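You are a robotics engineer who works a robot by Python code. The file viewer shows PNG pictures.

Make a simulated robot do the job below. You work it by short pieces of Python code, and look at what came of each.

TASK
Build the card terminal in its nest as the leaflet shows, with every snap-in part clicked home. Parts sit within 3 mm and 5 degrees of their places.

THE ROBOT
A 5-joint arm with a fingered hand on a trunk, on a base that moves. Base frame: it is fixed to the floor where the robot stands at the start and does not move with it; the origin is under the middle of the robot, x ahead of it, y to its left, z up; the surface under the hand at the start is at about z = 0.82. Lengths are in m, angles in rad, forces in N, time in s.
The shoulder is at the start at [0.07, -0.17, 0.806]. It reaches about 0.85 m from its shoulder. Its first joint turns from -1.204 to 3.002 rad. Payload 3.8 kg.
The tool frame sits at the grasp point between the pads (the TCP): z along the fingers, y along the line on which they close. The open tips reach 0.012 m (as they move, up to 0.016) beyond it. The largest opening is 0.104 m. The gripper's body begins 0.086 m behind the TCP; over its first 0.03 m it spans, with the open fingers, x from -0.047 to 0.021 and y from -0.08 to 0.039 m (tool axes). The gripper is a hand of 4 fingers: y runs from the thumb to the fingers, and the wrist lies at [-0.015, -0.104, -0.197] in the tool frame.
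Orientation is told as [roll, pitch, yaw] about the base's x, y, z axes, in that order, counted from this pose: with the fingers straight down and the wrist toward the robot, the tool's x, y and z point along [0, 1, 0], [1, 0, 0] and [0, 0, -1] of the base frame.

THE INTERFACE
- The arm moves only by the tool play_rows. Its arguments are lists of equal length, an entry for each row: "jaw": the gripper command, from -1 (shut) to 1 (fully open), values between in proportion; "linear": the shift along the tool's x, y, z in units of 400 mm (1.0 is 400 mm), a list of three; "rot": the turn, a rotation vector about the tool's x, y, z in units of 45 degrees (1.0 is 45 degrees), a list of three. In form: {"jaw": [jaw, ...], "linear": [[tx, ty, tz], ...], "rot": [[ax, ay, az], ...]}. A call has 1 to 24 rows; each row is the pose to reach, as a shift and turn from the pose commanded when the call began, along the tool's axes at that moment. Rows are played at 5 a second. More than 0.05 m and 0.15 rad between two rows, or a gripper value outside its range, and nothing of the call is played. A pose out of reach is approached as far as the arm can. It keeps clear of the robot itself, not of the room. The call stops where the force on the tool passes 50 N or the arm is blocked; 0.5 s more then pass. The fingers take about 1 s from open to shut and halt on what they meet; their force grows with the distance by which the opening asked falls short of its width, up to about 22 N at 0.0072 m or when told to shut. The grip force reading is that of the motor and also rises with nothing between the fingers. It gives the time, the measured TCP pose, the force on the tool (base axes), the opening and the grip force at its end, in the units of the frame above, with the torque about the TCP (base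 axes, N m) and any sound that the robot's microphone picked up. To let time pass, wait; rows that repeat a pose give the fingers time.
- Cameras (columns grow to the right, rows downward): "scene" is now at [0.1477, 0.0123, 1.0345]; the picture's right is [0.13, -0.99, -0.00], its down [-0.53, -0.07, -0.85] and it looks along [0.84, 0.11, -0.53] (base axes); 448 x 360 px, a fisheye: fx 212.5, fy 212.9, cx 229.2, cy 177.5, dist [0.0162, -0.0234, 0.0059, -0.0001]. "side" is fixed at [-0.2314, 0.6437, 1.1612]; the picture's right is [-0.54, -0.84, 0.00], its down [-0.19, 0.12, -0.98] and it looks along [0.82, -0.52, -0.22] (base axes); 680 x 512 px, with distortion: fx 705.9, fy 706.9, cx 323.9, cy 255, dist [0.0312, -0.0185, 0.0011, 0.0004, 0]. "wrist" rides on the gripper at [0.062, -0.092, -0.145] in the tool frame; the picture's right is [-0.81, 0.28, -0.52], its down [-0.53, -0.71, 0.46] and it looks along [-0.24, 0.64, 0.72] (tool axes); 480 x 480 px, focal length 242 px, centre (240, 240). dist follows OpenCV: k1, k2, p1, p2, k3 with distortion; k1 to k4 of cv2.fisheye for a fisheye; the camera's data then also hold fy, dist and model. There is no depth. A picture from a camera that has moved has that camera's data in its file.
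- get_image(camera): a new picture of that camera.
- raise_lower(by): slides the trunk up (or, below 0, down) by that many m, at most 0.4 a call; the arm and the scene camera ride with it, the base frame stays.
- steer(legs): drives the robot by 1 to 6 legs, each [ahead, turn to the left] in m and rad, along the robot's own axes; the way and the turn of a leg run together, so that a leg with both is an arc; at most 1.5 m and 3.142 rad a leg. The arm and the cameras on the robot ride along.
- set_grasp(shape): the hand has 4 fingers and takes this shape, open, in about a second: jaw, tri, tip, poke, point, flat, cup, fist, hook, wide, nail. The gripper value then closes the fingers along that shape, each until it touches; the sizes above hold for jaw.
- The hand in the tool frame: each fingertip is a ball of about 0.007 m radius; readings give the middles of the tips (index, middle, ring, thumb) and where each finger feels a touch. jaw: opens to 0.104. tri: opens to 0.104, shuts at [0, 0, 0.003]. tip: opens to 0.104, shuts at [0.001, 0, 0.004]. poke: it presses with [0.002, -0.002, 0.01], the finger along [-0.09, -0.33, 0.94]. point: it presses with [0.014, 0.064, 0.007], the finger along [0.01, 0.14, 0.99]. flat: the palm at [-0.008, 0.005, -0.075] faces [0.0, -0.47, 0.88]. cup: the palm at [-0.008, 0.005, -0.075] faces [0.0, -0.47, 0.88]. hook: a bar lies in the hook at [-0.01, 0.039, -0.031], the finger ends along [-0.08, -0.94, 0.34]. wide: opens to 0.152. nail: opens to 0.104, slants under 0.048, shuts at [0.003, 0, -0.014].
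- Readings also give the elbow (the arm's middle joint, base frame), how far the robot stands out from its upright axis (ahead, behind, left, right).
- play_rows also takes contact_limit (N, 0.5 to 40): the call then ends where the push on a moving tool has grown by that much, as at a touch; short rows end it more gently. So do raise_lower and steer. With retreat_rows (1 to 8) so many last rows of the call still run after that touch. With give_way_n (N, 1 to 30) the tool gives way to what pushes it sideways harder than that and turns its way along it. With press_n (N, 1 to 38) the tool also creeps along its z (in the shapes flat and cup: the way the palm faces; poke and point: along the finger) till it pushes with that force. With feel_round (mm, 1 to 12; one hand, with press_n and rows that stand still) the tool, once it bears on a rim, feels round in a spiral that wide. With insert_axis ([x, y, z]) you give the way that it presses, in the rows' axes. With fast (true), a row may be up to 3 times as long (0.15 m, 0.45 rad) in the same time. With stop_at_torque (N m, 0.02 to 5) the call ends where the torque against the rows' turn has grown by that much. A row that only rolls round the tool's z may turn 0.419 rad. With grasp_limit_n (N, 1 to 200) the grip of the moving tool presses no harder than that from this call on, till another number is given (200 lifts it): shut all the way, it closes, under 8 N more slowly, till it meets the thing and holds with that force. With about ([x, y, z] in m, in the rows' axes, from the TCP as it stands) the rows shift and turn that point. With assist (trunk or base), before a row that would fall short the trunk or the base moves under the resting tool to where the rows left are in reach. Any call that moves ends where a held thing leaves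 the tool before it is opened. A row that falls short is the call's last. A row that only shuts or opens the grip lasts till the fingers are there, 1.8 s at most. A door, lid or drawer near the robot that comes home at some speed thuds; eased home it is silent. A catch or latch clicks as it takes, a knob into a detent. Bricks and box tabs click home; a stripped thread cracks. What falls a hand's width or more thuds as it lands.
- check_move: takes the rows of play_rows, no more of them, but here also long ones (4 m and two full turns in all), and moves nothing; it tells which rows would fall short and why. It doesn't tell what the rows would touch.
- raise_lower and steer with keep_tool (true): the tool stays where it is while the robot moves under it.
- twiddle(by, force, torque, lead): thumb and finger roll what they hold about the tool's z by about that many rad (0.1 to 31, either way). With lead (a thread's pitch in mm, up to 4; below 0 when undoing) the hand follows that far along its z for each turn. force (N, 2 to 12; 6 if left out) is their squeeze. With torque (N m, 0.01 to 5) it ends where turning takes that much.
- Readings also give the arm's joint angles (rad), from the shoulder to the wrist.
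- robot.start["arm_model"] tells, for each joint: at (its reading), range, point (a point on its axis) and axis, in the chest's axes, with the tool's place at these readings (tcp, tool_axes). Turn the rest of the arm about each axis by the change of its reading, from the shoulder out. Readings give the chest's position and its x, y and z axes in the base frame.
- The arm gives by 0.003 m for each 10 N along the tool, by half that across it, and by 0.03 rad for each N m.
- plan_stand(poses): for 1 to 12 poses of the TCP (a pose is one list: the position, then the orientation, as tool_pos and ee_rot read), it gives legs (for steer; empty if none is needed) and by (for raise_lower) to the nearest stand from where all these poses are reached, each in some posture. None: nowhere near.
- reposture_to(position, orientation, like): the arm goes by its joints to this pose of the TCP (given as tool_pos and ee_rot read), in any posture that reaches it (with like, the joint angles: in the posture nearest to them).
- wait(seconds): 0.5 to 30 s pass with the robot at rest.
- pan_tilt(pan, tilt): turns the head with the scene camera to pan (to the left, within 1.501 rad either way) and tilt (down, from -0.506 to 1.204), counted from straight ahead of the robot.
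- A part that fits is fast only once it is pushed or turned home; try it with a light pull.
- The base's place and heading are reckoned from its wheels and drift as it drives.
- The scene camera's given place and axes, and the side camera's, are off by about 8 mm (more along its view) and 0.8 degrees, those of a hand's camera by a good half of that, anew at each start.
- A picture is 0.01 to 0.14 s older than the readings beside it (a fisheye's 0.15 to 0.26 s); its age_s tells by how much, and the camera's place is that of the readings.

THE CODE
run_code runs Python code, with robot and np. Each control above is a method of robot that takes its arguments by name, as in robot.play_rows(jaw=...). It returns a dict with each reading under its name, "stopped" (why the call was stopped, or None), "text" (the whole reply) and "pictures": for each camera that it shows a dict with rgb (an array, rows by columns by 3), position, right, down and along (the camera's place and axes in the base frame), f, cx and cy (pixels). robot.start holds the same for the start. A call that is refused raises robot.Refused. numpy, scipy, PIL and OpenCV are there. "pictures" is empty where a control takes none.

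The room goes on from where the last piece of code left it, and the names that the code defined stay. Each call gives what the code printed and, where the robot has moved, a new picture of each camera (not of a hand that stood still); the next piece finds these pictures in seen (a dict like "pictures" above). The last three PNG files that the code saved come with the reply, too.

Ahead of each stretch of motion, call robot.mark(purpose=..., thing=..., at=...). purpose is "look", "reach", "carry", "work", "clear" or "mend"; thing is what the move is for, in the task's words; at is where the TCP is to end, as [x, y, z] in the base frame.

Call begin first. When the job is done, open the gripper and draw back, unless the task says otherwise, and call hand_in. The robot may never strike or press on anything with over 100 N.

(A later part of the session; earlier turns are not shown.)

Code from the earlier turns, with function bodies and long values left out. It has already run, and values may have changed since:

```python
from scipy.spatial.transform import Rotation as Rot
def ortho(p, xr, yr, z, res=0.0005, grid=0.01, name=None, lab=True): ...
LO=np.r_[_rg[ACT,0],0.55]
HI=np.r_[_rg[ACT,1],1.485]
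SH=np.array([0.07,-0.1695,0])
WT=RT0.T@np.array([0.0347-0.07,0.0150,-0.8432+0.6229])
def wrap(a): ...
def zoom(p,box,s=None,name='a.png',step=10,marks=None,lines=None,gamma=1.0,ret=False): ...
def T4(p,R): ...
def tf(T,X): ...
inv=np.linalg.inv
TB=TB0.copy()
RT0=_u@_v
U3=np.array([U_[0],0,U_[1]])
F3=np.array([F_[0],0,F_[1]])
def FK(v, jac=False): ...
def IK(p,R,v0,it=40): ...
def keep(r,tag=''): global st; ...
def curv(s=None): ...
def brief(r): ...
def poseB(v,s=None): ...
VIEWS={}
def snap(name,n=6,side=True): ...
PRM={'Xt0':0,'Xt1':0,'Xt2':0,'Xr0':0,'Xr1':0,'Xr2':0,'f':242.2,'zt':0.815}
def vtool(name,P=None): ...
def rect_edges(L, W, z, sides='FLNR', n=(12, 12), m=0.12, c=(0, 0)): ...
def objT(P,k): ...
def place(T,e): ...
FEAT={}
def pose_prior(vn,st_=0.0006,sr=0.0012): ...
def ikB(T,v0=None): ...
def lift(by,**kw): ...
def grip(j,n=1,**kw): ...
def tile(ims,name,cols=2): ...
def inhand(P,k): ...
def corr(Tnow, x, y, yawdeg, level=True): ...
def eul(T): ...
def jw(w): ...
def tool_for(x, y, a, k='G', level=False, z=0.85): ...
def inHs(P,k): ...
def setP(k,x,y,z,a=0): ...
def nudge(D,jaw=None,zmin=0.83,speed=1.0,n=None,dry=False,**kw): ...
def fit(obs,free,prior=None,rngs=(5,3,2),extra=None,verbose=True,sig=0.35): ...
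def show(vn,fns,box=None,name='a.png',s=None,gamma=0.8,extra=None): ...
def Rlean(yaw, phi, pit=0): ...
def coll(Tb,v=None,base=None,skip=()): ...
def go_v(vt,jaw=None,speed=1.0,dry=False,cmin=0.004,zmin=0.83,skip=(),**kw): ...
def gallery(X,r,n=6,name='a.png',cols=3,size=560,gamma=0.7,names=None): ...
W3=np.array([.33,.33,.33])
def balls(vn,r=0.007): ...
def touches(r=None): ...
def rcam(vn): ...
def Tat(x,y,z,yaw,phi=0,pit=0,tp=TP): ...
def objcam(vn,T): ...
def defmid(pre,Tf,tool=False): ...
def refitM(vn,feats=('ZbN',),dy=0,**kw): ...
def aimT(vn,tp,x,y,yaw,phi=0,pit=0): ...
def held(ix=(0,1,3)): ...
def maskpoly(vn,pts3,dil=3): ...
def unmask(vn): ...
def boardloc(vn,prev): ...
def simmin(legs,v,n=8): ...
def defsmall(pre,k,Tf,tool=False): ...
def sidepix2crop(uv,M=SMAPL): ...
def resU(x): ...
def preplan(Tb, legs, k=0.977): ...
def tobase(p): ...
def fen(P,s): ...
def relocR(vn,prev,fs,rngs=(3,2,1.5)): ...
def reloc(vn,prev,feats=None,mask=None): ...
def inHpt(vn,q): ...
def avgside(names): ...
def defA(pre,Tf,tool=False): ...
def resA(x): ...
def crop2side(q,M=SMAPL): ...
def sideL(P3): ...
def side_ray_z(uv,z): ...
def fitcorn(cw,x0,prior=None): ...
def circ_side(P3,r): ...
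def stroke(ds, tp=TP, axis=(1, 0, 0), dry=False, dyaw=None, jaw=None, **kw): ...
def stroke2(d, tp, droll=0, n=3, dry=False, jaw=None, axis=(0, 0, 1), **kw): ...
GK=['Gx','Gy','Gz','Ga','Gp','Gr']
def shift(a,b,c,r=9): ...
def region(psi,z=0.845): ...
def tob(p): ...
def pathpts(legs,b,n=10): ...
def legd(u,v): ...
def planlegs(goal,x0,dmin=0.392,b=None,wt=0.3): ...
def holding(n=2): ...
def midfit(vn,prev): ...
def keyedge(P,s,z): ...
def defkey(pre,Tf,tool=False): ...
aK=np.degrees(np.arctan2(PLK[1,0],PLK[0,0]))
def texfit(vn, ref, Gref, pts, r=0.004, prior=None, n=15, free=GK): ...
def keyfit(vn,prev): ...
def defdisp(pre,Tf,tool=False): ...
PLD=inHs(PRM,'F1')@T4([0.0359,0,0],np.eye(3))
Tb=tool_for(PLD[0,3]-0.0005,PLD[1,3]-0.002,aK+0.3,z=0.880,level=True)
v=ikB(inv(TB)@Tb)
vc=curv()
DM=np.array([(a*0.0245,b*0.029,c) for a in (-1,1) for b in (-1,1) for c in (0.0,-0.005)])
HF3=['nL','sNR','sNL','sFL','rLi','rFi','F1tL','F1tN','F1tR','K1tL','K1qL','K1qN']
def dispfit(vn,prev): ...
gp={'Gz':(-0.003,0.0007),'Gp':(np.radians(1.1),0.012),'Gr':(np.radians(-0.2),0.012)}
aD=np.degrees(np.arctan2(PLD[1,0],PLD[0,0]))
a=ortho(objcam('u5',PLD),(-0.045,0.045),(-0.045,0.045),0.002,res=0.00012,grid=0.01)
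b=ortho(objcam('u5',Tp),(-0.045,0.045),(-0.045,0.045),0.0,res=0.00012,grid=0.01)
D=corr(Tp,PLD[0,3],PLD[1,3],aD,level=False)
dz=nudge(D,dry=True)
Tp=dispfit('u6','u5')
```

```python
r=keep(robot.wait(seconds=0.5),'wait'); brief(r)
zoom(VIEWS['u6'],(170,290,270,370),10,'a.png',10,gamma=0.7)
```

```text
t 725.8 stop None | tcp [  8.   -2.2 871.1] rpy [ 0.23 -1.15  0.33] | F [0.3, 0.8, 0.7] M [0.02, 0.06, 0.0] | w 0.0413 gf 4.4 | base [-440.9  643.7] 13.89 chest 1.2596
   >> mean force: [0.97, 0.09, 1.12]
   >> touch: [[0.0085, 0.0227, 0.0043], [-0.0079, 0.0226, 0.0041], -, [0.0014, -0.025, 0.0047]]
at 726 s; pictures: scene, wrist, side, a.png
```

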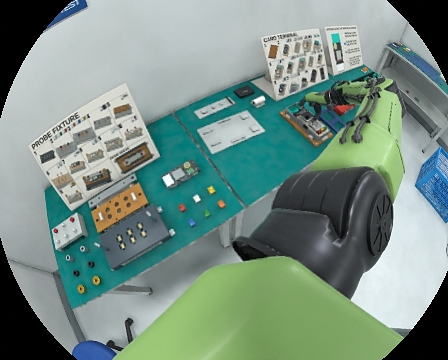

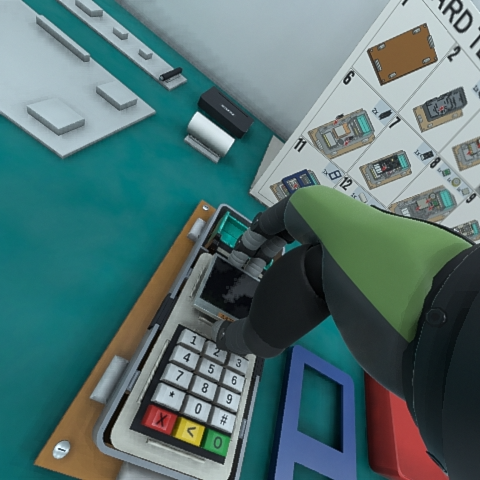

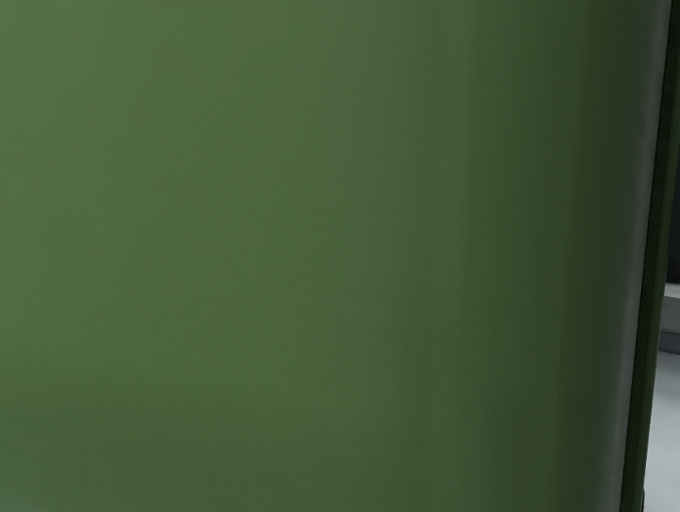

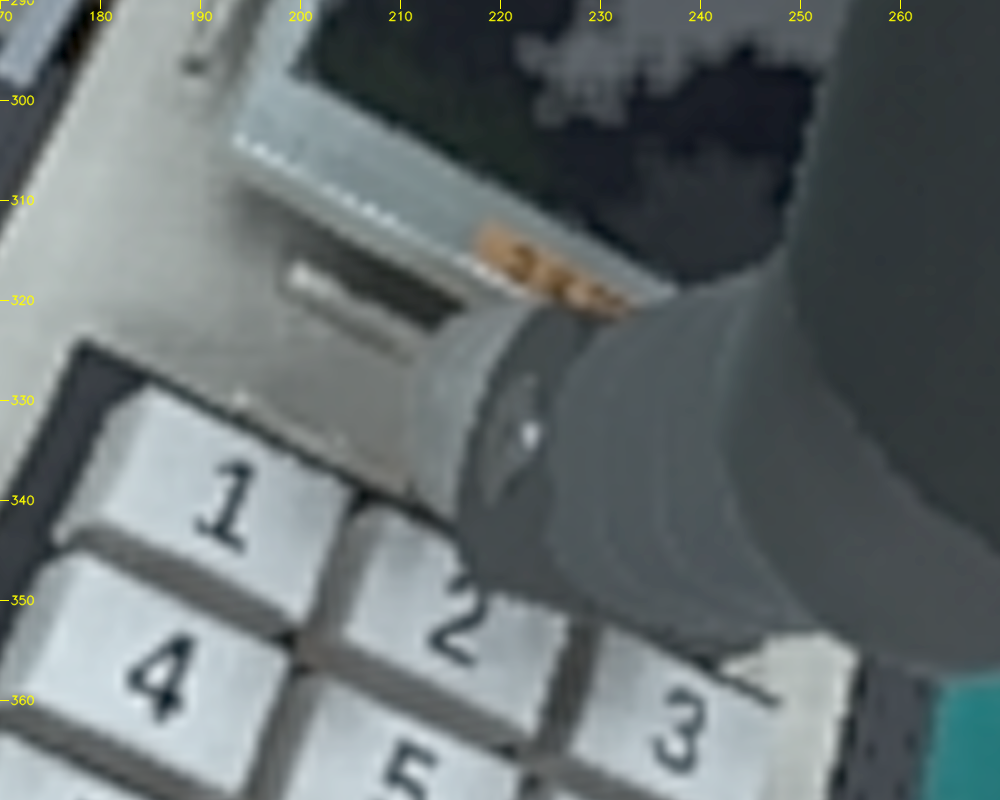

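```python
r=lift(0.003); snap('u7'); Tp=dispfit('u7','u6')
```

```text
t 726.4 stop None | tcp [  7.7  -2.4 873.3] rpy [ 0.23 -1.15  0.33] | F [-0.2, 0.2, -0.1] M [0.0, -0.01, 0.01] | w 0.0413 gf 3.9 | base [-440.8  643.6] 13.9 chest 1.2615
   >> touch: [[0.0089, 0.0229, 0.0041], [-0.0077, 0.0232, 0.0038], -, [-0.0004, -0.0232, 0.0039]]
u7:GDsL 10/10 0.08 | u7:GDsN 6/14 0.09 | u7:GDo 2/10 0.20 | u7:GDtN 2/14 0.30 | u7:GDsF 2/14 0.05
Gx=1.02(0.23)  Gy=0.84(0.42)  Gz=-2.97(0.65)  Ga=90.40(0.61)  Gp=1.09(0.59)  Gr=-0.23(0.66)
u7:nL 30/30 0.17 | u7:sNR 0/10 0.00 | u7:sNL 8/10 0.75 | u7:sFL 7/10 0.71 | u7:rLi 33/33 0.55 | u7:rFi 7/18 0.06 | u7:F1tL 22/22 0.24 | u7:F1tN 10/12 0.12 | u7:F1tR 13/22 0.12 | u7:K1tL 12/12 0.92 | u7:K1qL 10/10 0.45 | u7:K1qN 12/12 0.19
u7.t0=-0.93(0.06)  u7.t1=2.91(0.07)  u7.t2=-0.78(0.19)  u7.r0=0.20(0.10)  u7.r1=0.39(0.09)  u7.r2=-0.04(0.05)
in pocket frame [-0.2  -0.17 16.43] mm [0.18 0.21 0.66] deg
at 726 s; pictures: scene, wrist, side
```

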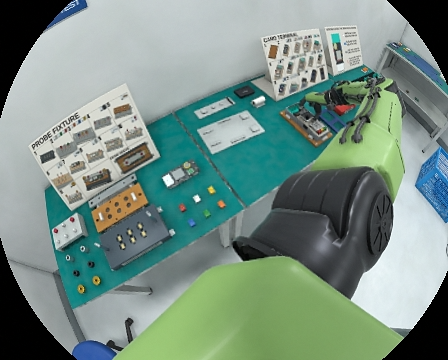

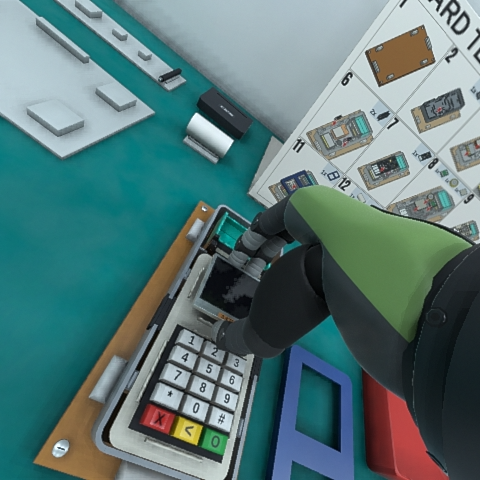

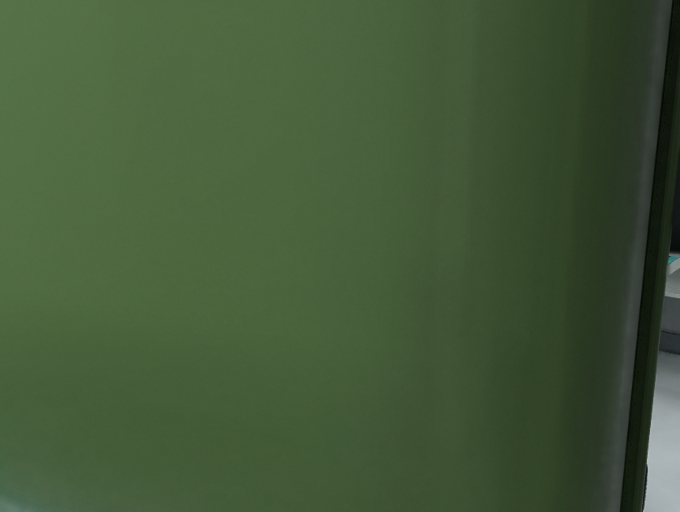

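```python
r=grip(jw(0.0485),2); print(touches()); snap('u8')
relocR('u8','u7',HF3,rngs=(3,2,1.5))
Td=inv(inHs({**PRM,'Ex':0,'Ey':0,'Ez':0,'Ea':0},'E'))@PLD
setP('D1',Td[0,3],Td[1,3],Td[2,3]+0.005,0.45); print([k for k in FEAT if k.startswith('D1')])
defdisp('DS1',lambda P: inHs(P,'D1'))
a=ortho(objcam('u8',PLD),(-0.045,0.045),(-0.045,0.045),0.005,res=0.00012,grid=0.01); b=show('u8',['DS1sL','DS1sN','DS1sF','DS1tL'],(170,240,280,350),None,7)
tile([a,b],'a.png')
```

```text
t 727.4 stop None | tcp [  8.2  -3.1 873.4] rpy [ 0.23 -1.15  0.33] | F [-0.6, -0.3, 0.7] M [-0.05, -0.01, 0.02] | w 0.0469 gf 0.1 | base [-440.8  643.6] 13.9 chest 1.2614
   >> mean force: [0.37, 0.16, -0.09]
   >> touch: [-, -, -, [0.0042, -0.0394, 0.0073]]
   >> joints allow a turn about the tool's z of: [0.0, 0.0]
   tips [[0.009, 0.0308, 0.004], [-0.0083, 0.032, 0.0052], [-0.0253, -0.0056, -0.0634], [0.0005, -0.0325, 0.003]]
[None, None, None, [0.0042, -0.0394, 0.0073]]
u8:nL 30/30 0.16 | u8:sNR 0/10 0.00 | u8:sNL 8/10 0.74 | u8:sFL 6/10 0.50 | u8:rLi 33/33 0.56 | u8:rFi 7/18 0.04 | u8:F1tL 22/22 0.24 | u8:F1tN 9/12 0.09 | u8:F1tR 13/22 0.13 | u8:K1tL 12/12 0.91 | u8:K1qL 10/10 0.42 | u8:K1qN 2/12 1.56
u8.t0=-0.79(0.09)  u8.t1=3.61(0.08)  u8.t2=-0.40(0.19)  u8.r0=0.18(0.10)  u8.r1=0.40(0.09)  u8.r2=-0.03(0.05)
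[]
at 727 s; pictures: scene, wrist, side, a.png
```

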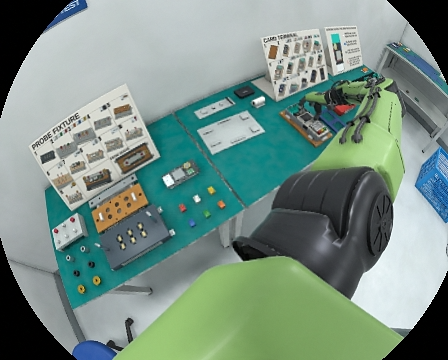

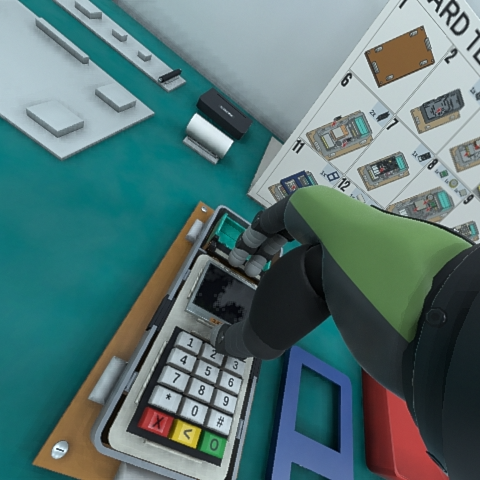

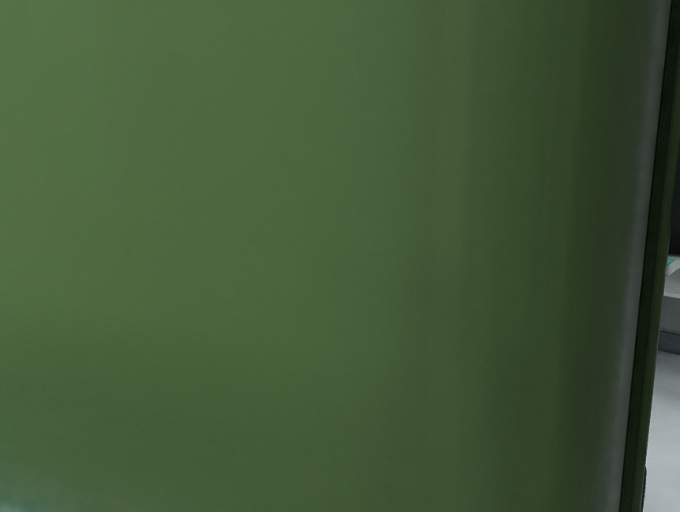

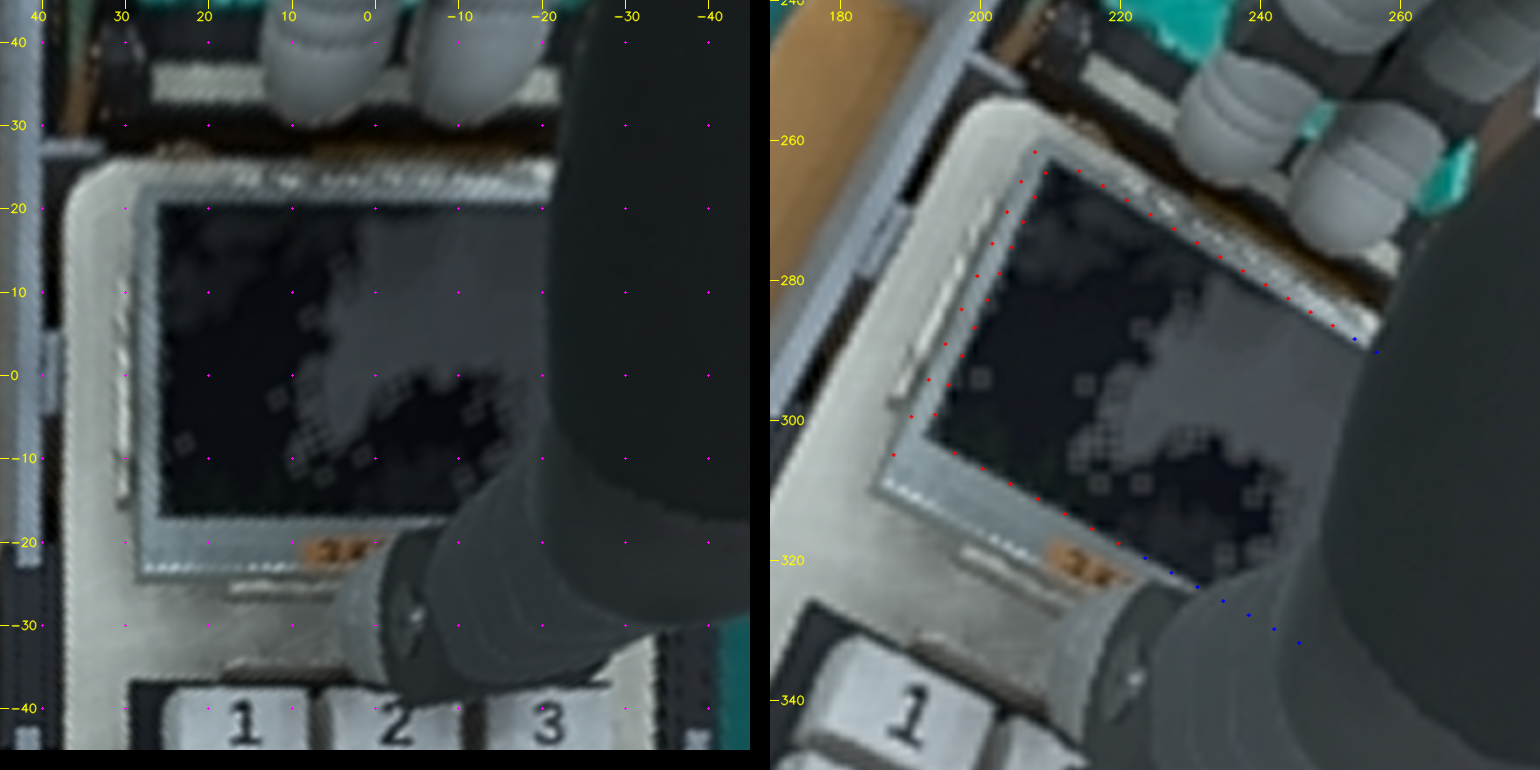

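```python
robot.mark(purpose="work",thing="display",at=tobase([PLD[0,3],PLD[1,3],0.871]))
fit([('u8',f) for f in ['K1qL','K1qN','K1tN']],['K1x','K1y','K1a'],rngs=(4,3,2,1.5))
r=grip(-1,2,grasp_limit_n=14); snap('u9')
relocR('u9','u8',[f for f in HF3 if f[0]!='K'],rngs=(3,2,1.5))
fit([('u9',f) for f in ['K1qL','K1qN']],['K1x','K1y','K1a'],rngs=(4,3,2,1.5))
r=lift(-0.008,contact_limit=14); print(touches()); snap('u10')
```

```text
u8:K1qL 10/10 0.11 | u8:K1qN 12/12 0.18 | u8:K1tN 12/12 0.84
K1x=-57.06(0.06)  K1y=-1.21(0.12)  K1a=0.50(0.19)
t 729.5 stop None | tcp [  8.   -3.1 873.3] rpy [ 0.23 -1.15  0.33] | F [0.0, 0.2, 0.2] M [0.0, -0.02, -0.01] | w 0.0 gf 14.0 | base [-440.8  643.5] 13.9 chest 1.2614
   >> mean force: [0.02, 0.03, 0.14]
   >> joints allow a turn about the tool's z of: [0.0, 0.0]
   tips [[0.0086, 0.0016, 0.0037], [-0.0095, 0.0017, 0.0026], [-0.025, -0.0076, -0.0575], [-0.0004, -0.0053, 0.0017]]
u9:nL 30/30 0.14 | u9:sNR 0/10 0.00 | u9:sNL 8/10 0.70 | u9:sFL 7/10 0.78 | u9:rLi 33/33 0.58 | u9:rFi 8/18 0.04 | u9:F1tL 22/22 0.22 | u9:F1tN 10/12 0.09 | u9:F1tR 17/22 0.12
u9.t0=-0.89(0.08)  u9.t1=3.62(0.08)  u9.t2=-0.37(0.18)  u9.r0=0.19(0.10)  u9.r1=0.40(0.09)  u9.r2=-0.01(0.05)
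u9:K1qL 10/10 0.14 | u9:K1qN 12/12 0.16
K1x=-56.99(0.07)  K1y=-1.21(0.12)  K1a=0.55(0.25)
t 730.8 stop the force on the tool changed by as much as was asked; the commanded pose is now the measured one | tcp [ 10.   -2.9 871.5] rpy [ 0.11 -1.15  0.33] | F [-0.9, -0.4, 3.8] M [-0.01, 0.02, 0.02] | w 0.0 gf 13.6 | base [-440.8  643.5] 13.9 chest 1.2552
   >> stopped: the force on the tool changed by as much as was asked; the commanded pose is now the measured one
[None, None, None, None]
at 731 s; pictures: scene, wrist, side
```

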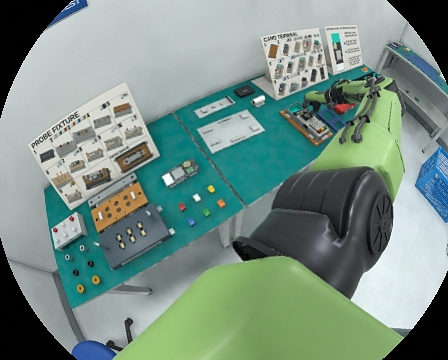

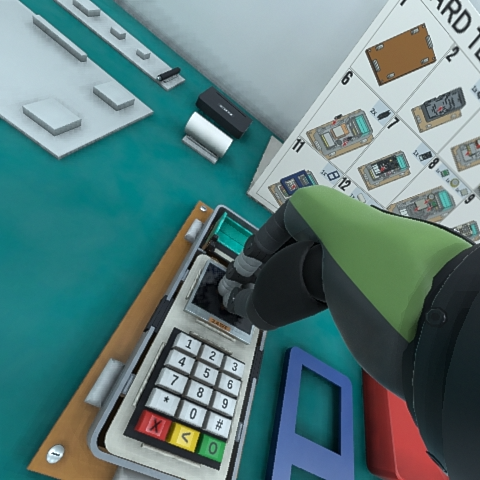

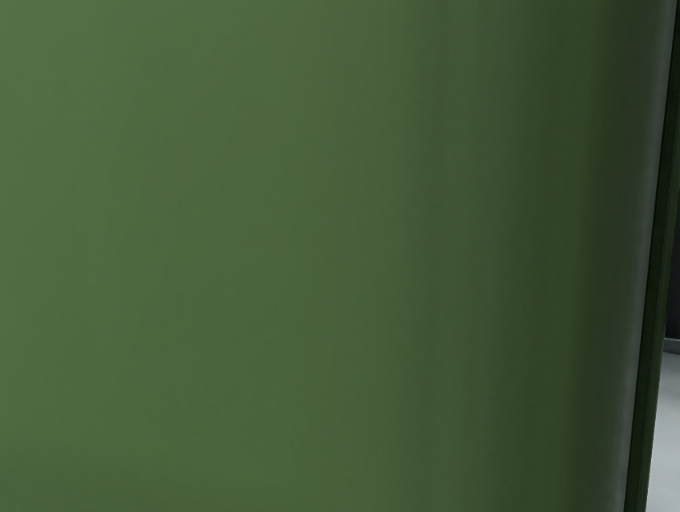

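```python
relocR('u10','u9',[f for f in HF3 if f[0]!='K'],rngs=(3,2,1.5))
fit([('u10',f) for f in ['DS1sL','DS1sN','DS1sF']]+[('u8',f) for f in ['DS1sL','DS1sN','DS1sF']],['D1x','D1y','D1a','D1z'],{'D1z':(PRM['D1z'],0.001)},rngs=(3,2,1.5)); print(eul(inv(PLD)@inHs(PRM,'D1')))
gallery(np.array([-0.052,-0.13,0.828]),0.075,n=6,name='a.png',names=['t8','t14','c1','i3','r13','s19','b8'])
zoom(VIEWS['s7']['side'],(425,300,540,355),14,'b.png',10,gamma=0.7)
```

```text
u10:nL 30/30 0.14 | u10:sNR 0/10 0.00 | u10:sNL 8/10 0.70 | u10:sFL 7/10 0.73 | u10:rLi 33/33 0.53 | u10:rFi 8/18 0.05 | u10:F1tL 22/22 0.21 | u10:F1tN 8/12 0.12 | u10:F1tR 17/22 0.08
u10.t0=-0.94(0.09)  u10.t1=2.40(0.08)  u10.t2=-0.12(0.17)  u10.r0=0.22(0.10)  u10.r1=0.40(0.09)  u10.r2=-0.08(0.05)
u10:DS1sL 10/10 0.10 | u10:DS1sN 14/14 0.37 | u10:DS1sF 4/14 0.31 | u8:DS1sL 10/10 0.11 | u8:DS1sN 7/14 0.36 | u8:DS1sF 12/14 0.30
D1x=8.59(0.38)  D1y=-0.33(0.19)  D1a=0.74(0.36)  D1z=27.63(0.70)
[ 0.76 -0.1   3.94] mm [-0.02 -0.13  0.27] deg
(0.141, 'r13', array([ 44., 426.]), array([   3.,  -17., -210.]))
(0.163, 'i3', array([ 57., 170.]), array([ 141.,   40., -151.]))
(0.189, 'b8', array([ 89., 162.]), array([-134.,  -80., -169.]))
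(0.198, 's19', array([353., 404.]), array([  51., -174., -181.]))
(0.247, 't14', array([314., 366.]), array([  93., -188., -199.]))
(0.258, 't8', array([314., 362.]), array([  95., -195., -207.]))
at 731 s; pictures: a.png, b.png
```

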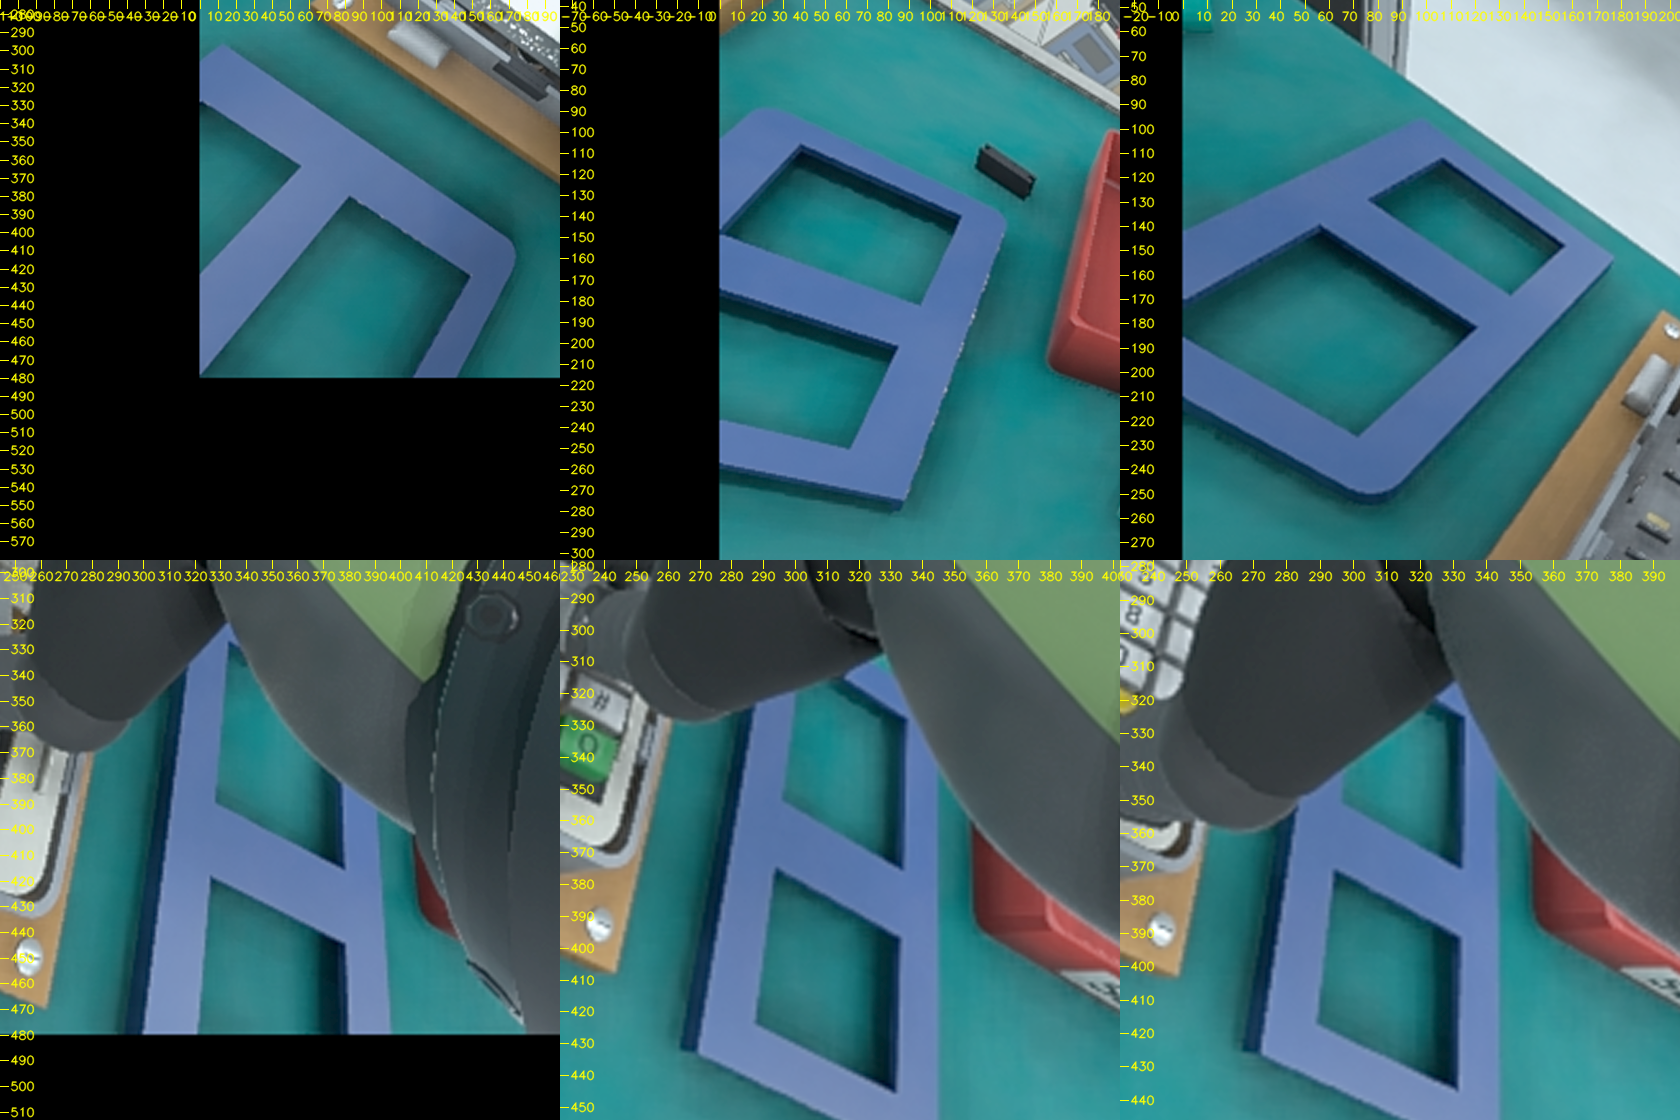

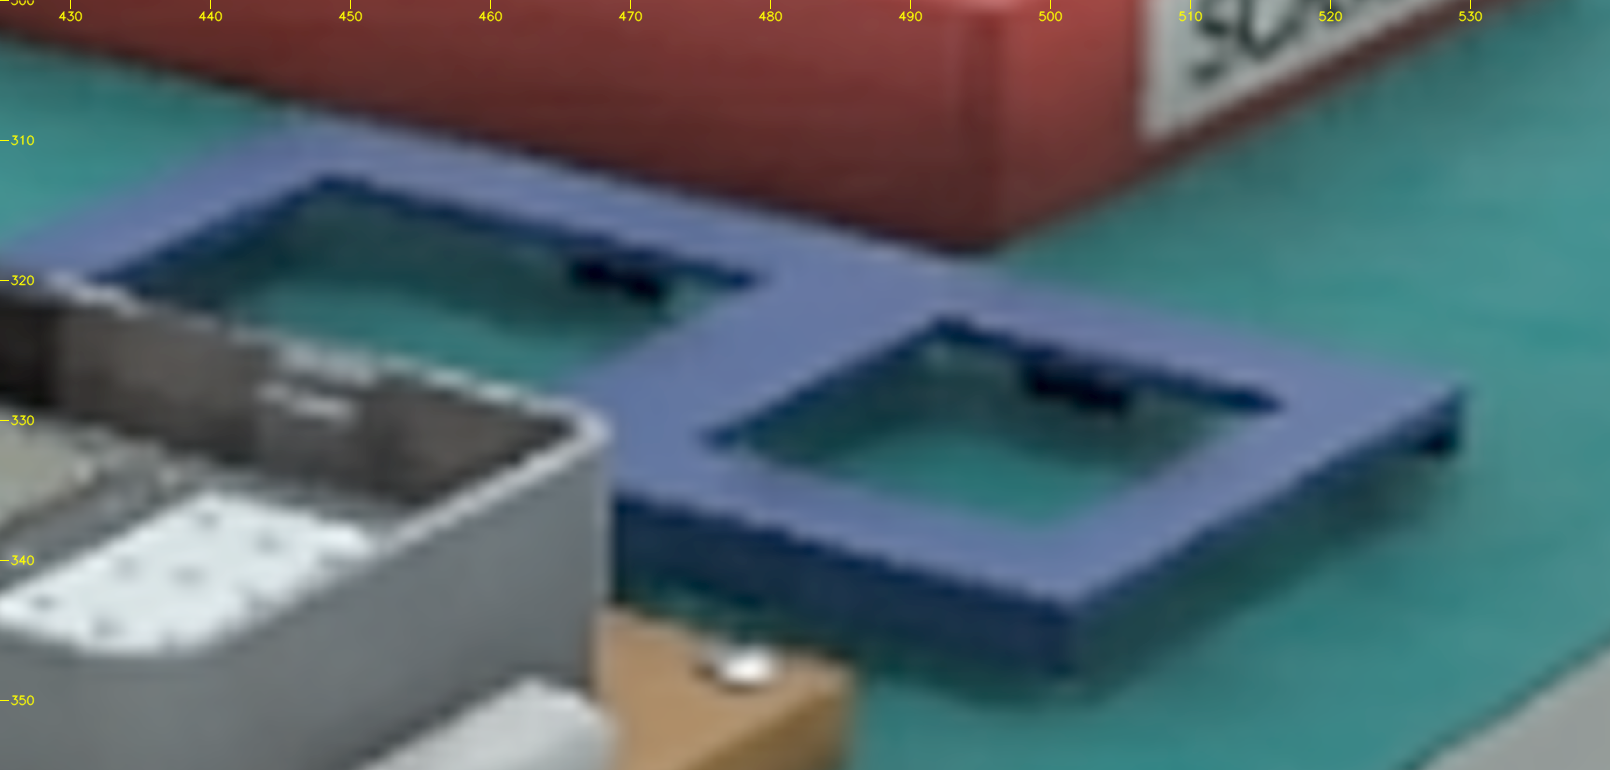

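```python
print(LO,HI,SH,U3,F3,WT)
rng_=np.random.default_rng(0); N=600000
q=rng_.uniform(LO[:3]+0.08,HI[:3]-0.08,(N,3))
R2=Rot.from_euler('y',-q[:,0])*Rot.from_euler('x',-q[:,1]) if False else (Rot.from_rotvec(np.outer(-q[:,0],[0,1,0]))*Rot.from_rotvec(np.outer(-q[:,1],[1,0,0])))
R4=R2*Rot.from_rotvec(np.outer(-q[:,2],[0,1,0])); M2=R2.as_matrix(); M4=R4.as_matrix()
Wp=SH+M2@U3+M4@F3
tz=RT0[:,2]   # tool z in last link
# need (R4 Ry(-q3) ez).z_world = -tz[2]  (tool z = down => ez.world_z = -tz_z)
a=-M4[:,2,0]; b=M4[:,2,2]; c=-tz[2]; rr=np.hypot(a,b); okk=rr>abs(c); ph=np.arctan2(a,b)
SOL=[]
for sg in (1,-1):
    q3=wrap(ph+sg*np.arccos(np.clip(c/rr,-1,1))); M6=(R4*Rot.from_rotvec(np.outer(-q3,[0,1,0]))).as_matrix()
    d=-M6[:,2,:]; q4=wrap(-(np.arctan2(d[:,1],d[:,0])-np.arctan2(tz[1],tz[0])))
    Mt=M6@Rot.from_rotvec(np.outer(-q4,[0,0,1])).as_matrix()@RT0; p=Wp+Mt@WT; h=0.85-p[:,2]
    E=SH+M2@U3
    g=okk&(np.abs(q3)<1.93)&(np.abs(q4)<2.92)&(h>0.9)&(h<1.45)&(Mt[:,2,2]<-0.999)&(E[:,2]+h>0.95)
    SOL.append(np.c_[q,q3,q4,h,p[:,:2],np.degrees(np.arctan2(Mt[:,1,1],Mt[:,0,1]))][g])
SOL=np.vstack(SOL); print(len(SOL))
for psi in [-135,-120,-105,-90,-75,-60,-45,-30,0,180,195,210,225]:
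    H=np.radians(psi-SOL[:,8]); du=-(np.cos(H)*SOL[:,6]-np.sin(H)*SOL[:,7]); dv=-(np.sin(H)*SOL[:,6]+np.cos(H)*SOL[:,7]); i=du.argmin()
    print(psi,'min base du %.3f dv %.3f H %.0f'%(du[i],dv[i],np.degrees(wrap(H[i]))),SOL[i].round(2),'n<-0.33:',(du<-0.33).sum())
```

```text
[-1.1519 -0.4014  0.0349 -2.0071 -3.002   0.55  ] [2.9671 2.5656 2.5133 2.0071 3.002  1.485 ] [ 0.07   -0.1695  0.    ] [ 0.0296  0.     -0.3394] [-0.0296  0.     -0.2835] [0.015  0.1044 0.1972]
131439
-135 min base du -0.738 dv 0.133 H 66 [  1.04   1.2    0.12  -1.92   2.25   1.13   0.18  -0.73 159.14] n<-0.33: 5240
-120 min base du -0.767 dv 0.092 H 75 [  0.98   1.34   0.18  -1.91   2.01   1.08   0.11  -0.76 165.22] n<-0.33: 6564
-105 min base du -0.794 dv 0.106 H 73 [   0.92    1.33    0.25   -1.8     1.79    1.08    0.13   -0.79 -178.11] n<-0.33: 9350
-90 min base du -0.820 dv 0.104 H 69 [   0.88    1.23    0.33   -1.67    1.63    1.11    0.2    -0.8  -158.91] n<-0.33: 14643
-75 min base du -0.848 dv 0.096 H 72 [   0.91    1.31    0.28   -1.51    1.37    1.08    0.16   -0.84 -147.4 ] n<-0.33: 23913
-60 min base du -0.872 dv 0.064 H 74 [   0.97    1.33    0.28   -1.39    1.15    1.07    0.17   -0.86 -134.29] n<-0.33: 40465
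-45 min base du -0.892 dv 0.078 H 71 [   1.07    1.3     0.23   -1.21    0.88    1.07    0.22   -0.87 -115.91] n<-0.33: 59330
-30 min base du -0.907 dv 0.042 H 70 [  1.2    1.25   0.25  -1.14   0.61   1.05   0.27  -0.87 -99.8 ] n<-0.33: 73413
0 min base du -0.912 dv -0.020 H 66 [  1.56   1.14   0.13  -1.05   0.02   1.01   0.39  -0.83 -66.21] n<-0.33: 88939
180 min base du -0.634 dv -0.200 H 60 [ -1.06   2.47   0.65   1.91   0.54   0.98   0.49  -0.45 119.78] n<-0.33: 6445
195 min base du -0.630 dv 0.281 H 28 [  1.11   0.66   0.14  -1.93   2.68   1.23   0.43  -0.54 167.17] n<-0.33: 4959
210 min base du -0.692 dv 0.162 H 47 [  1.11   0.83   0.12  -1.92   2.56   1.21   0.36  -0.61 163.34] n<-0.33: 4588
225 min base du -0.738 dv 0.133 H 66 [  1.04   1.2    0.12  -1.92   2.25   1.13   0.18  -0.73 159.14] n<-0.33: 5240
at 731 s; pictures: none, as the robot has not moved
```

```python
def solset(psi,p,R=None,nseed=6):
    # all IK solutions (robot frame) for an upright tool
    d=np.hypot(SOL[:,6]-p[0],SOL[:,7]-p[1])+np.abs(wrap(np.radians(SOL[:,8]-psi)))*0.25
    idx=np.argsort(d)[:40]; seeds=[]
    for i in idx:
        if d[i]>0.08: break
        if all(np.abs(SOL[i,:5]-s[:5]).max()>0.35 for s in seeds): seeds.append(SOL[i,:6])
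        if len(seeds)>=nseed: break
    out=[]
    for s in seeds:
        v=IK(np.array(p),Rlean(psi,0) if R is None else R,s,25)
        if v is None or any(np.abs(v-o[1]).max()<0.01 for o in out): continue
        c=np.abs(inv(FK(v,True)[2])[:5,:2]).max()
        m=min((v[0]+1.19)*2,2.96-v[0],2.56-v[1],v[1]+0.4,2.51-v[2],v[2]-0.2,2.0-abs(v[3]),3-abs(v[4]),(1.45-v[5])*4,(9-c)*0.08)
        out.append((m,v,c))
    return sorted(out,key=lambda a:-a[0])
def region2(psi,z=0.85):
    xs=np.arange(-0.1,0.70,0.06); ys=np.arange(-0.2,-0.95,-0.05)
    print('rel psi',psi); print('      '+' '.join('%4d'%round(y*100) for y in ys))
    for x in xs[::-1]:
        row=[]
        for y in ys:
            o=solset(psi,(x,y,z)); row.append(('%3d'%round(o[0][1][5]*100))+('+' if o[0][1][3]>-0.7 else '*') if o and o[0][0]>0.1 else '   .')
        if any(r.strip()!='.' for r in row): print('%5.2f '%x+' '.join(row))
for psi in [-180,-165,-150,-135,-120,-105,-90,-60]: region2(psi)
```

```text
rel psi -180
       -20  -25  -30  -35  -40  -45  -50  -55  -60  -65  -70  -75  -80  -85  -90
rel psi -165
       -20  -25  -30  -35  -40  -45  -50  -55  -60  -65  -70  -75  -80  -85  -90
 0.38    .    .    .    .    .    . 142* 138*    .    .    .    .    .    .    .
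-0.10    .    .    .    .    .    .    .    .    .    .    .    .  86*    .    .
rel psi -150
       -20  -25  -30  -35  -40  -45  -50  -55  -60  -65  -70  -75  -80  -85  -90
 0.38    .    .    .    .    .    . 140* 138* 134*    .    .    .    .    .    .
 0.32    .    .    .    .    .    .    .    .    .    . 130*    .    .    .    .
-0.10    .    .    .    .    .    .    .    .    .    .    .    .  82*    .    .
rel psi -135
       -20  -25  -30  -35  -40  -45  -50  -55  -60  -65  -70  -75  -80  -85  -90
 0.38    .    .    .    .    .    . 135* 138* 136* 132*    .    .    .    .    .
 0.32    .    .    .    .    . 140*    .    .    . 141*    . 126*    .    .    .
-0.04    .    .    .    .    .    .    .    .    .    .    .    .  81*    .    .
-0.10    .    .    .    .    .    .    .    .    .    .    .    .  81*    .    .
rel psi -120
       -20  -25  -30  -35  -40  -45  -50  -55  -60  -65  -70  -75  -80  -85  -90
 0.38    .    .    .    .    .    . 134* 137* 138* 137* 132*    .    .    .    .
 0.32    .    .    .    .    .    . 142*    .    .    .    .    .    .    .    .
 0.26    .    .    .    .    . 141*    .    .    .    .    .    .  92*    .    .
 0.20    .    .    .    . 138*    .    .    .    .    .    .    .    .    .    .
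 0.14    .    .    .    . 139*    .    .    .    .    .    .    .    .  90*    .
 0.08    .    .    .    . 139*    .    .    .    .    .    .    .    .  88*    .
 0.02    .    .    .    . 137*    .    .    .    .    .    .    .    .  86*    .
-0.04    .    .    .    .    .    .    .    .    .    .    .    .  80*  87*    .
-0.10    .    .    .    .    .    .    .    .    .    .    .    .  81*    .    .
rel psi -105
       -20  -25  -30  -35  -40  -45  -50  -55  -60  -65  -70  -75  -80  -85  -90
 0.44    .    .    .    .    .    .    . 129* 131* 131* 103*    .    .    .    .
 0.38    .    .    .    .    .    . 134* 139* 141* 140* 137*  96*    .    .    .
 0.32    .    .    .    .    . 135* 140*    .    .    .    .    .  94*    .    .
 0.26    .    .    .    .    . 139*    .    .    .    .    .    .  88*    .    .
 0.20    .    .    .    . 134* 141*    .    .    .    .    .    .  84*  91*    .
 0.14    .    .    .    . 134* 141*    .    .    .    .    .    .    .  87*    .
 0.08    .    .    .    . 133* 139*    .    .    .    .    .    .    .  86*    .
 0.02    .    .    .    .    .    . 141*    .    .    .    .    .    .  86*    .
-0.04    .    .    .    .    .    .    .    .    .    .    .    .    .  87*    .
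-0.10    .    .    .    .    .    .    .    .    .    .    .    .  83*    .    .
rel psi -90
       -20  -25  -30  -35  -40  -45  -50  -55  -60  -65  -70  -75  -80  -85  -90
 0.50    .    .    .    .    .    .    .    . 125* 103*    .    .    .    .    .
 0.44    .    .    .    .    .    . 129* 134* 137* 137* 133*  99*    .    .    .
 0.38    .    .    .    .    . 130* 136* 141*    .    .    .  90*    .    .    .
 0.32    .    .    .    .    . 135* 140*    .    .    .    .    .  89*    .    .
 0.26    .    .    .    . 131* 137*    .    .    .    .    .    .  85*    .    .
 0.20    .    .    .    . 132* 138*    .    .    .    .    .    .  82*  88*    .
 0.14    .    .    .    . 130* 136* 141*    .    .    .    .    .    .  86*    .
 0.08    .    .    .    .    .    .    .    .    .    .    .    .    .  86*    .
 0.02    .    .    .    .    .    .    .    .    .    .    .    .    .  87*    .
-0.04    .    .    .    .    .    .    .    .    .    .    .    .    .  89*    .
-0.10    .    .    .    .    .    .    .    .    .    .    . 138+    .    .    .
rel psi -60
       -20  -25  -30  -35  -40  -45  -50  -55  -60  -65  -70  -75  -80  -85  -90
 0.56    .    .    .    .    .    . 130*    .    .  93*    .    .    .    .    .
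 0.50    .    .    .    .    . 130*    .    .    .    .  89*    .    .    .    .
 0.44    .    .    .    . 127* 136*    .    .    .    .  83*  87*    .    .    .
 0.38    .    .    .    . 131* 138*    .    .    .    .    .  82*    .    .    .
 0.32    .    .    .    . 132* 138*    .    .    .    .    .  80*  85*    .    .
 0.26    .    .    .    . 131* 136* 141*    .    .    .    .    .  83*    .    .
 0.20    .    .    .    .    .    .    .    .    . 136+ 134+    .  82*    .    .
 0.14    .    .    .    .    .    .    .    .    .    . 138+ 134+ 128+    .    .
 0.08    .    .    .    .    .    .    .    .    .    .    . 137+ 130+    .    .
 0.02    .    .    .    .    .    .    .    .    .    .    . 139+ 131+    .    .
-0.04    .    .    .    .    .    .    .    .    .    .    . 138+    .    .    .
-0.10    .    .    .    .    .    .    .    .    .    .    .    .  96*    .    .
at 731 s; pictures: none, as the robot has not moved
```

```python
print([k for k in PRM if k[:2]=='CV'])
# cover frame: +x toward the square (display) end, origin at the top face's middle
setP('CV',-0.0525,-0.1295,0.8285,178.7); PRM.update({'CVL':0.137,'CVW':0.085,'CVk0':-0.0545,'CVk1':-0.0005,'CVd0':0.0185,'CVd1':0.0575,'CVw':0.053,'CVS':0.007,'CVT':0.0025})
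BLU=np.array([0.6,-0.6,0.6])
def defcov(pre,Tf,tool=False,mode=BLU):
    ex=('tool',) if tool else ()
    for s in 'FLNR':
        FEAT[pre+'t'+s]=((lambda P,s=s: place(Tf(P),rect_edges(P['CVL'],P['CVW'],0,s,n=(24,14),m=0.09 if s in 'LR' else 0.14))),mode,8)+ex
        FEAT[pre+'T'+s]=((lambda P,s=s: place(Tf(P),rect_edges(P['CVL'],P['CVW'],0,s,n=(24,14),m=0.09 if s in 'LR' else 0.14))),W3,8)+ex
        FEAT[pre+'b'+s]=((lambda P,s=s: place(Tf(P),rect_edges(P['CVL'],P['CVW'],-P['CVT'] if s=='F' else -P['CVS'],s,n=(24,14),m=0.09 if s in 'LR' else 0.14))),np.array([0,-1.0,0]),8)+ex
        for w,a,b in [('k','CVk0','CVk1'),('d','CVd0','CVd1')]:
            FEAT[pre+w+s]=((lambda P,s=s,a=a,b=b: place(Tf(P),rect_edges(P[b]-P[a],P['CVw'],0,s,n=(10,10),c=((P[a]+P[b])/2,0)))),np.array([-0.5,0,-0.5]),8)+ex
defcov('CV',lambda P: objT(P,'CV'))
TC=objT(PRM,'CV')
def covfeats(vn,pre='CV',T=None):
    c=objcam(vn,objT(PRM,'CV') if T is None else T)['position']; out=[]
    for s,o in zip('FLNR',[c[0]>0.0685+0.02,c[1]>0.0425+0.02,c[0]<-0.0685-0.02,c[1]<-0.0425-0.02]): out+=[pre+'T'+s,pre+'b'+s] if o else [pre+'t'+s]
    return out+[pre+w+s for w in 'kd' for s in 'FLNR']
VV=['r13','r15','s19','t14','t8','u5','k10','e7','g6']
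for v_ in VV: print(v_,objcam(v_,TC)['position'].round(3),end=' | ')
obs=[(v_,f) for v_ in VV for f in covfeats(v_)]
fr=['CVx','CVy','CVz','CVa','CVL','CVW','CVk0','CVk1','CVd0','CVd1','CVw','CVS']
vp={}
for v_ in VV: vp.update({k:(PRM.get(k,0),s_) for k,(m,s_) in pose_prior(v_,0.0005,0.001).items()})
keepv={k:PRM.get(k,0) for k in vp}
M=fit(obs,fr+list(vp),vp,rngs=(5,3,2,1.5),verbose=0); print({k:round(float(PRM[k])*1000,2) for k in fr},np.degrees(PRM['CVa']))
tile([show(v_,covfeats(v_),None,None) for v_ in ['t14','r13']],'a.png'); PRM.update(keepv)
```

```text
[]
r13 [ 0.002 -0.016  0.21 ] | r15 [-0.    -0.022  0.187] | s19 [ 0.055 -0.173  0.181] | t14 [ 0.096 -0.186  0.199] | t8 [ 0.099 -0.193  0.206] | u5 [ 0.034 -0.192  0.192] | k10 [ 0.038 -0.003  0.176] | e7 [ 0.035 -0.17   0.18 ] | g6 [ 0.069 -0.17   0.162] | {'CVx': -52.81, 'CVy': -129.31, 'CVz': 830.18, 'CVa': 3120.03, 'CVL': 136.12, 'CVW': 84.04, 'CVk0': -54.68, 'CVk1': -1.1, 'CVd0': 18.15, 'CVd1': 56.79, 'CVw': 51.84, 'CVS': 7.86} 178.76448683596962
at 731 s; pictures: a.png
```

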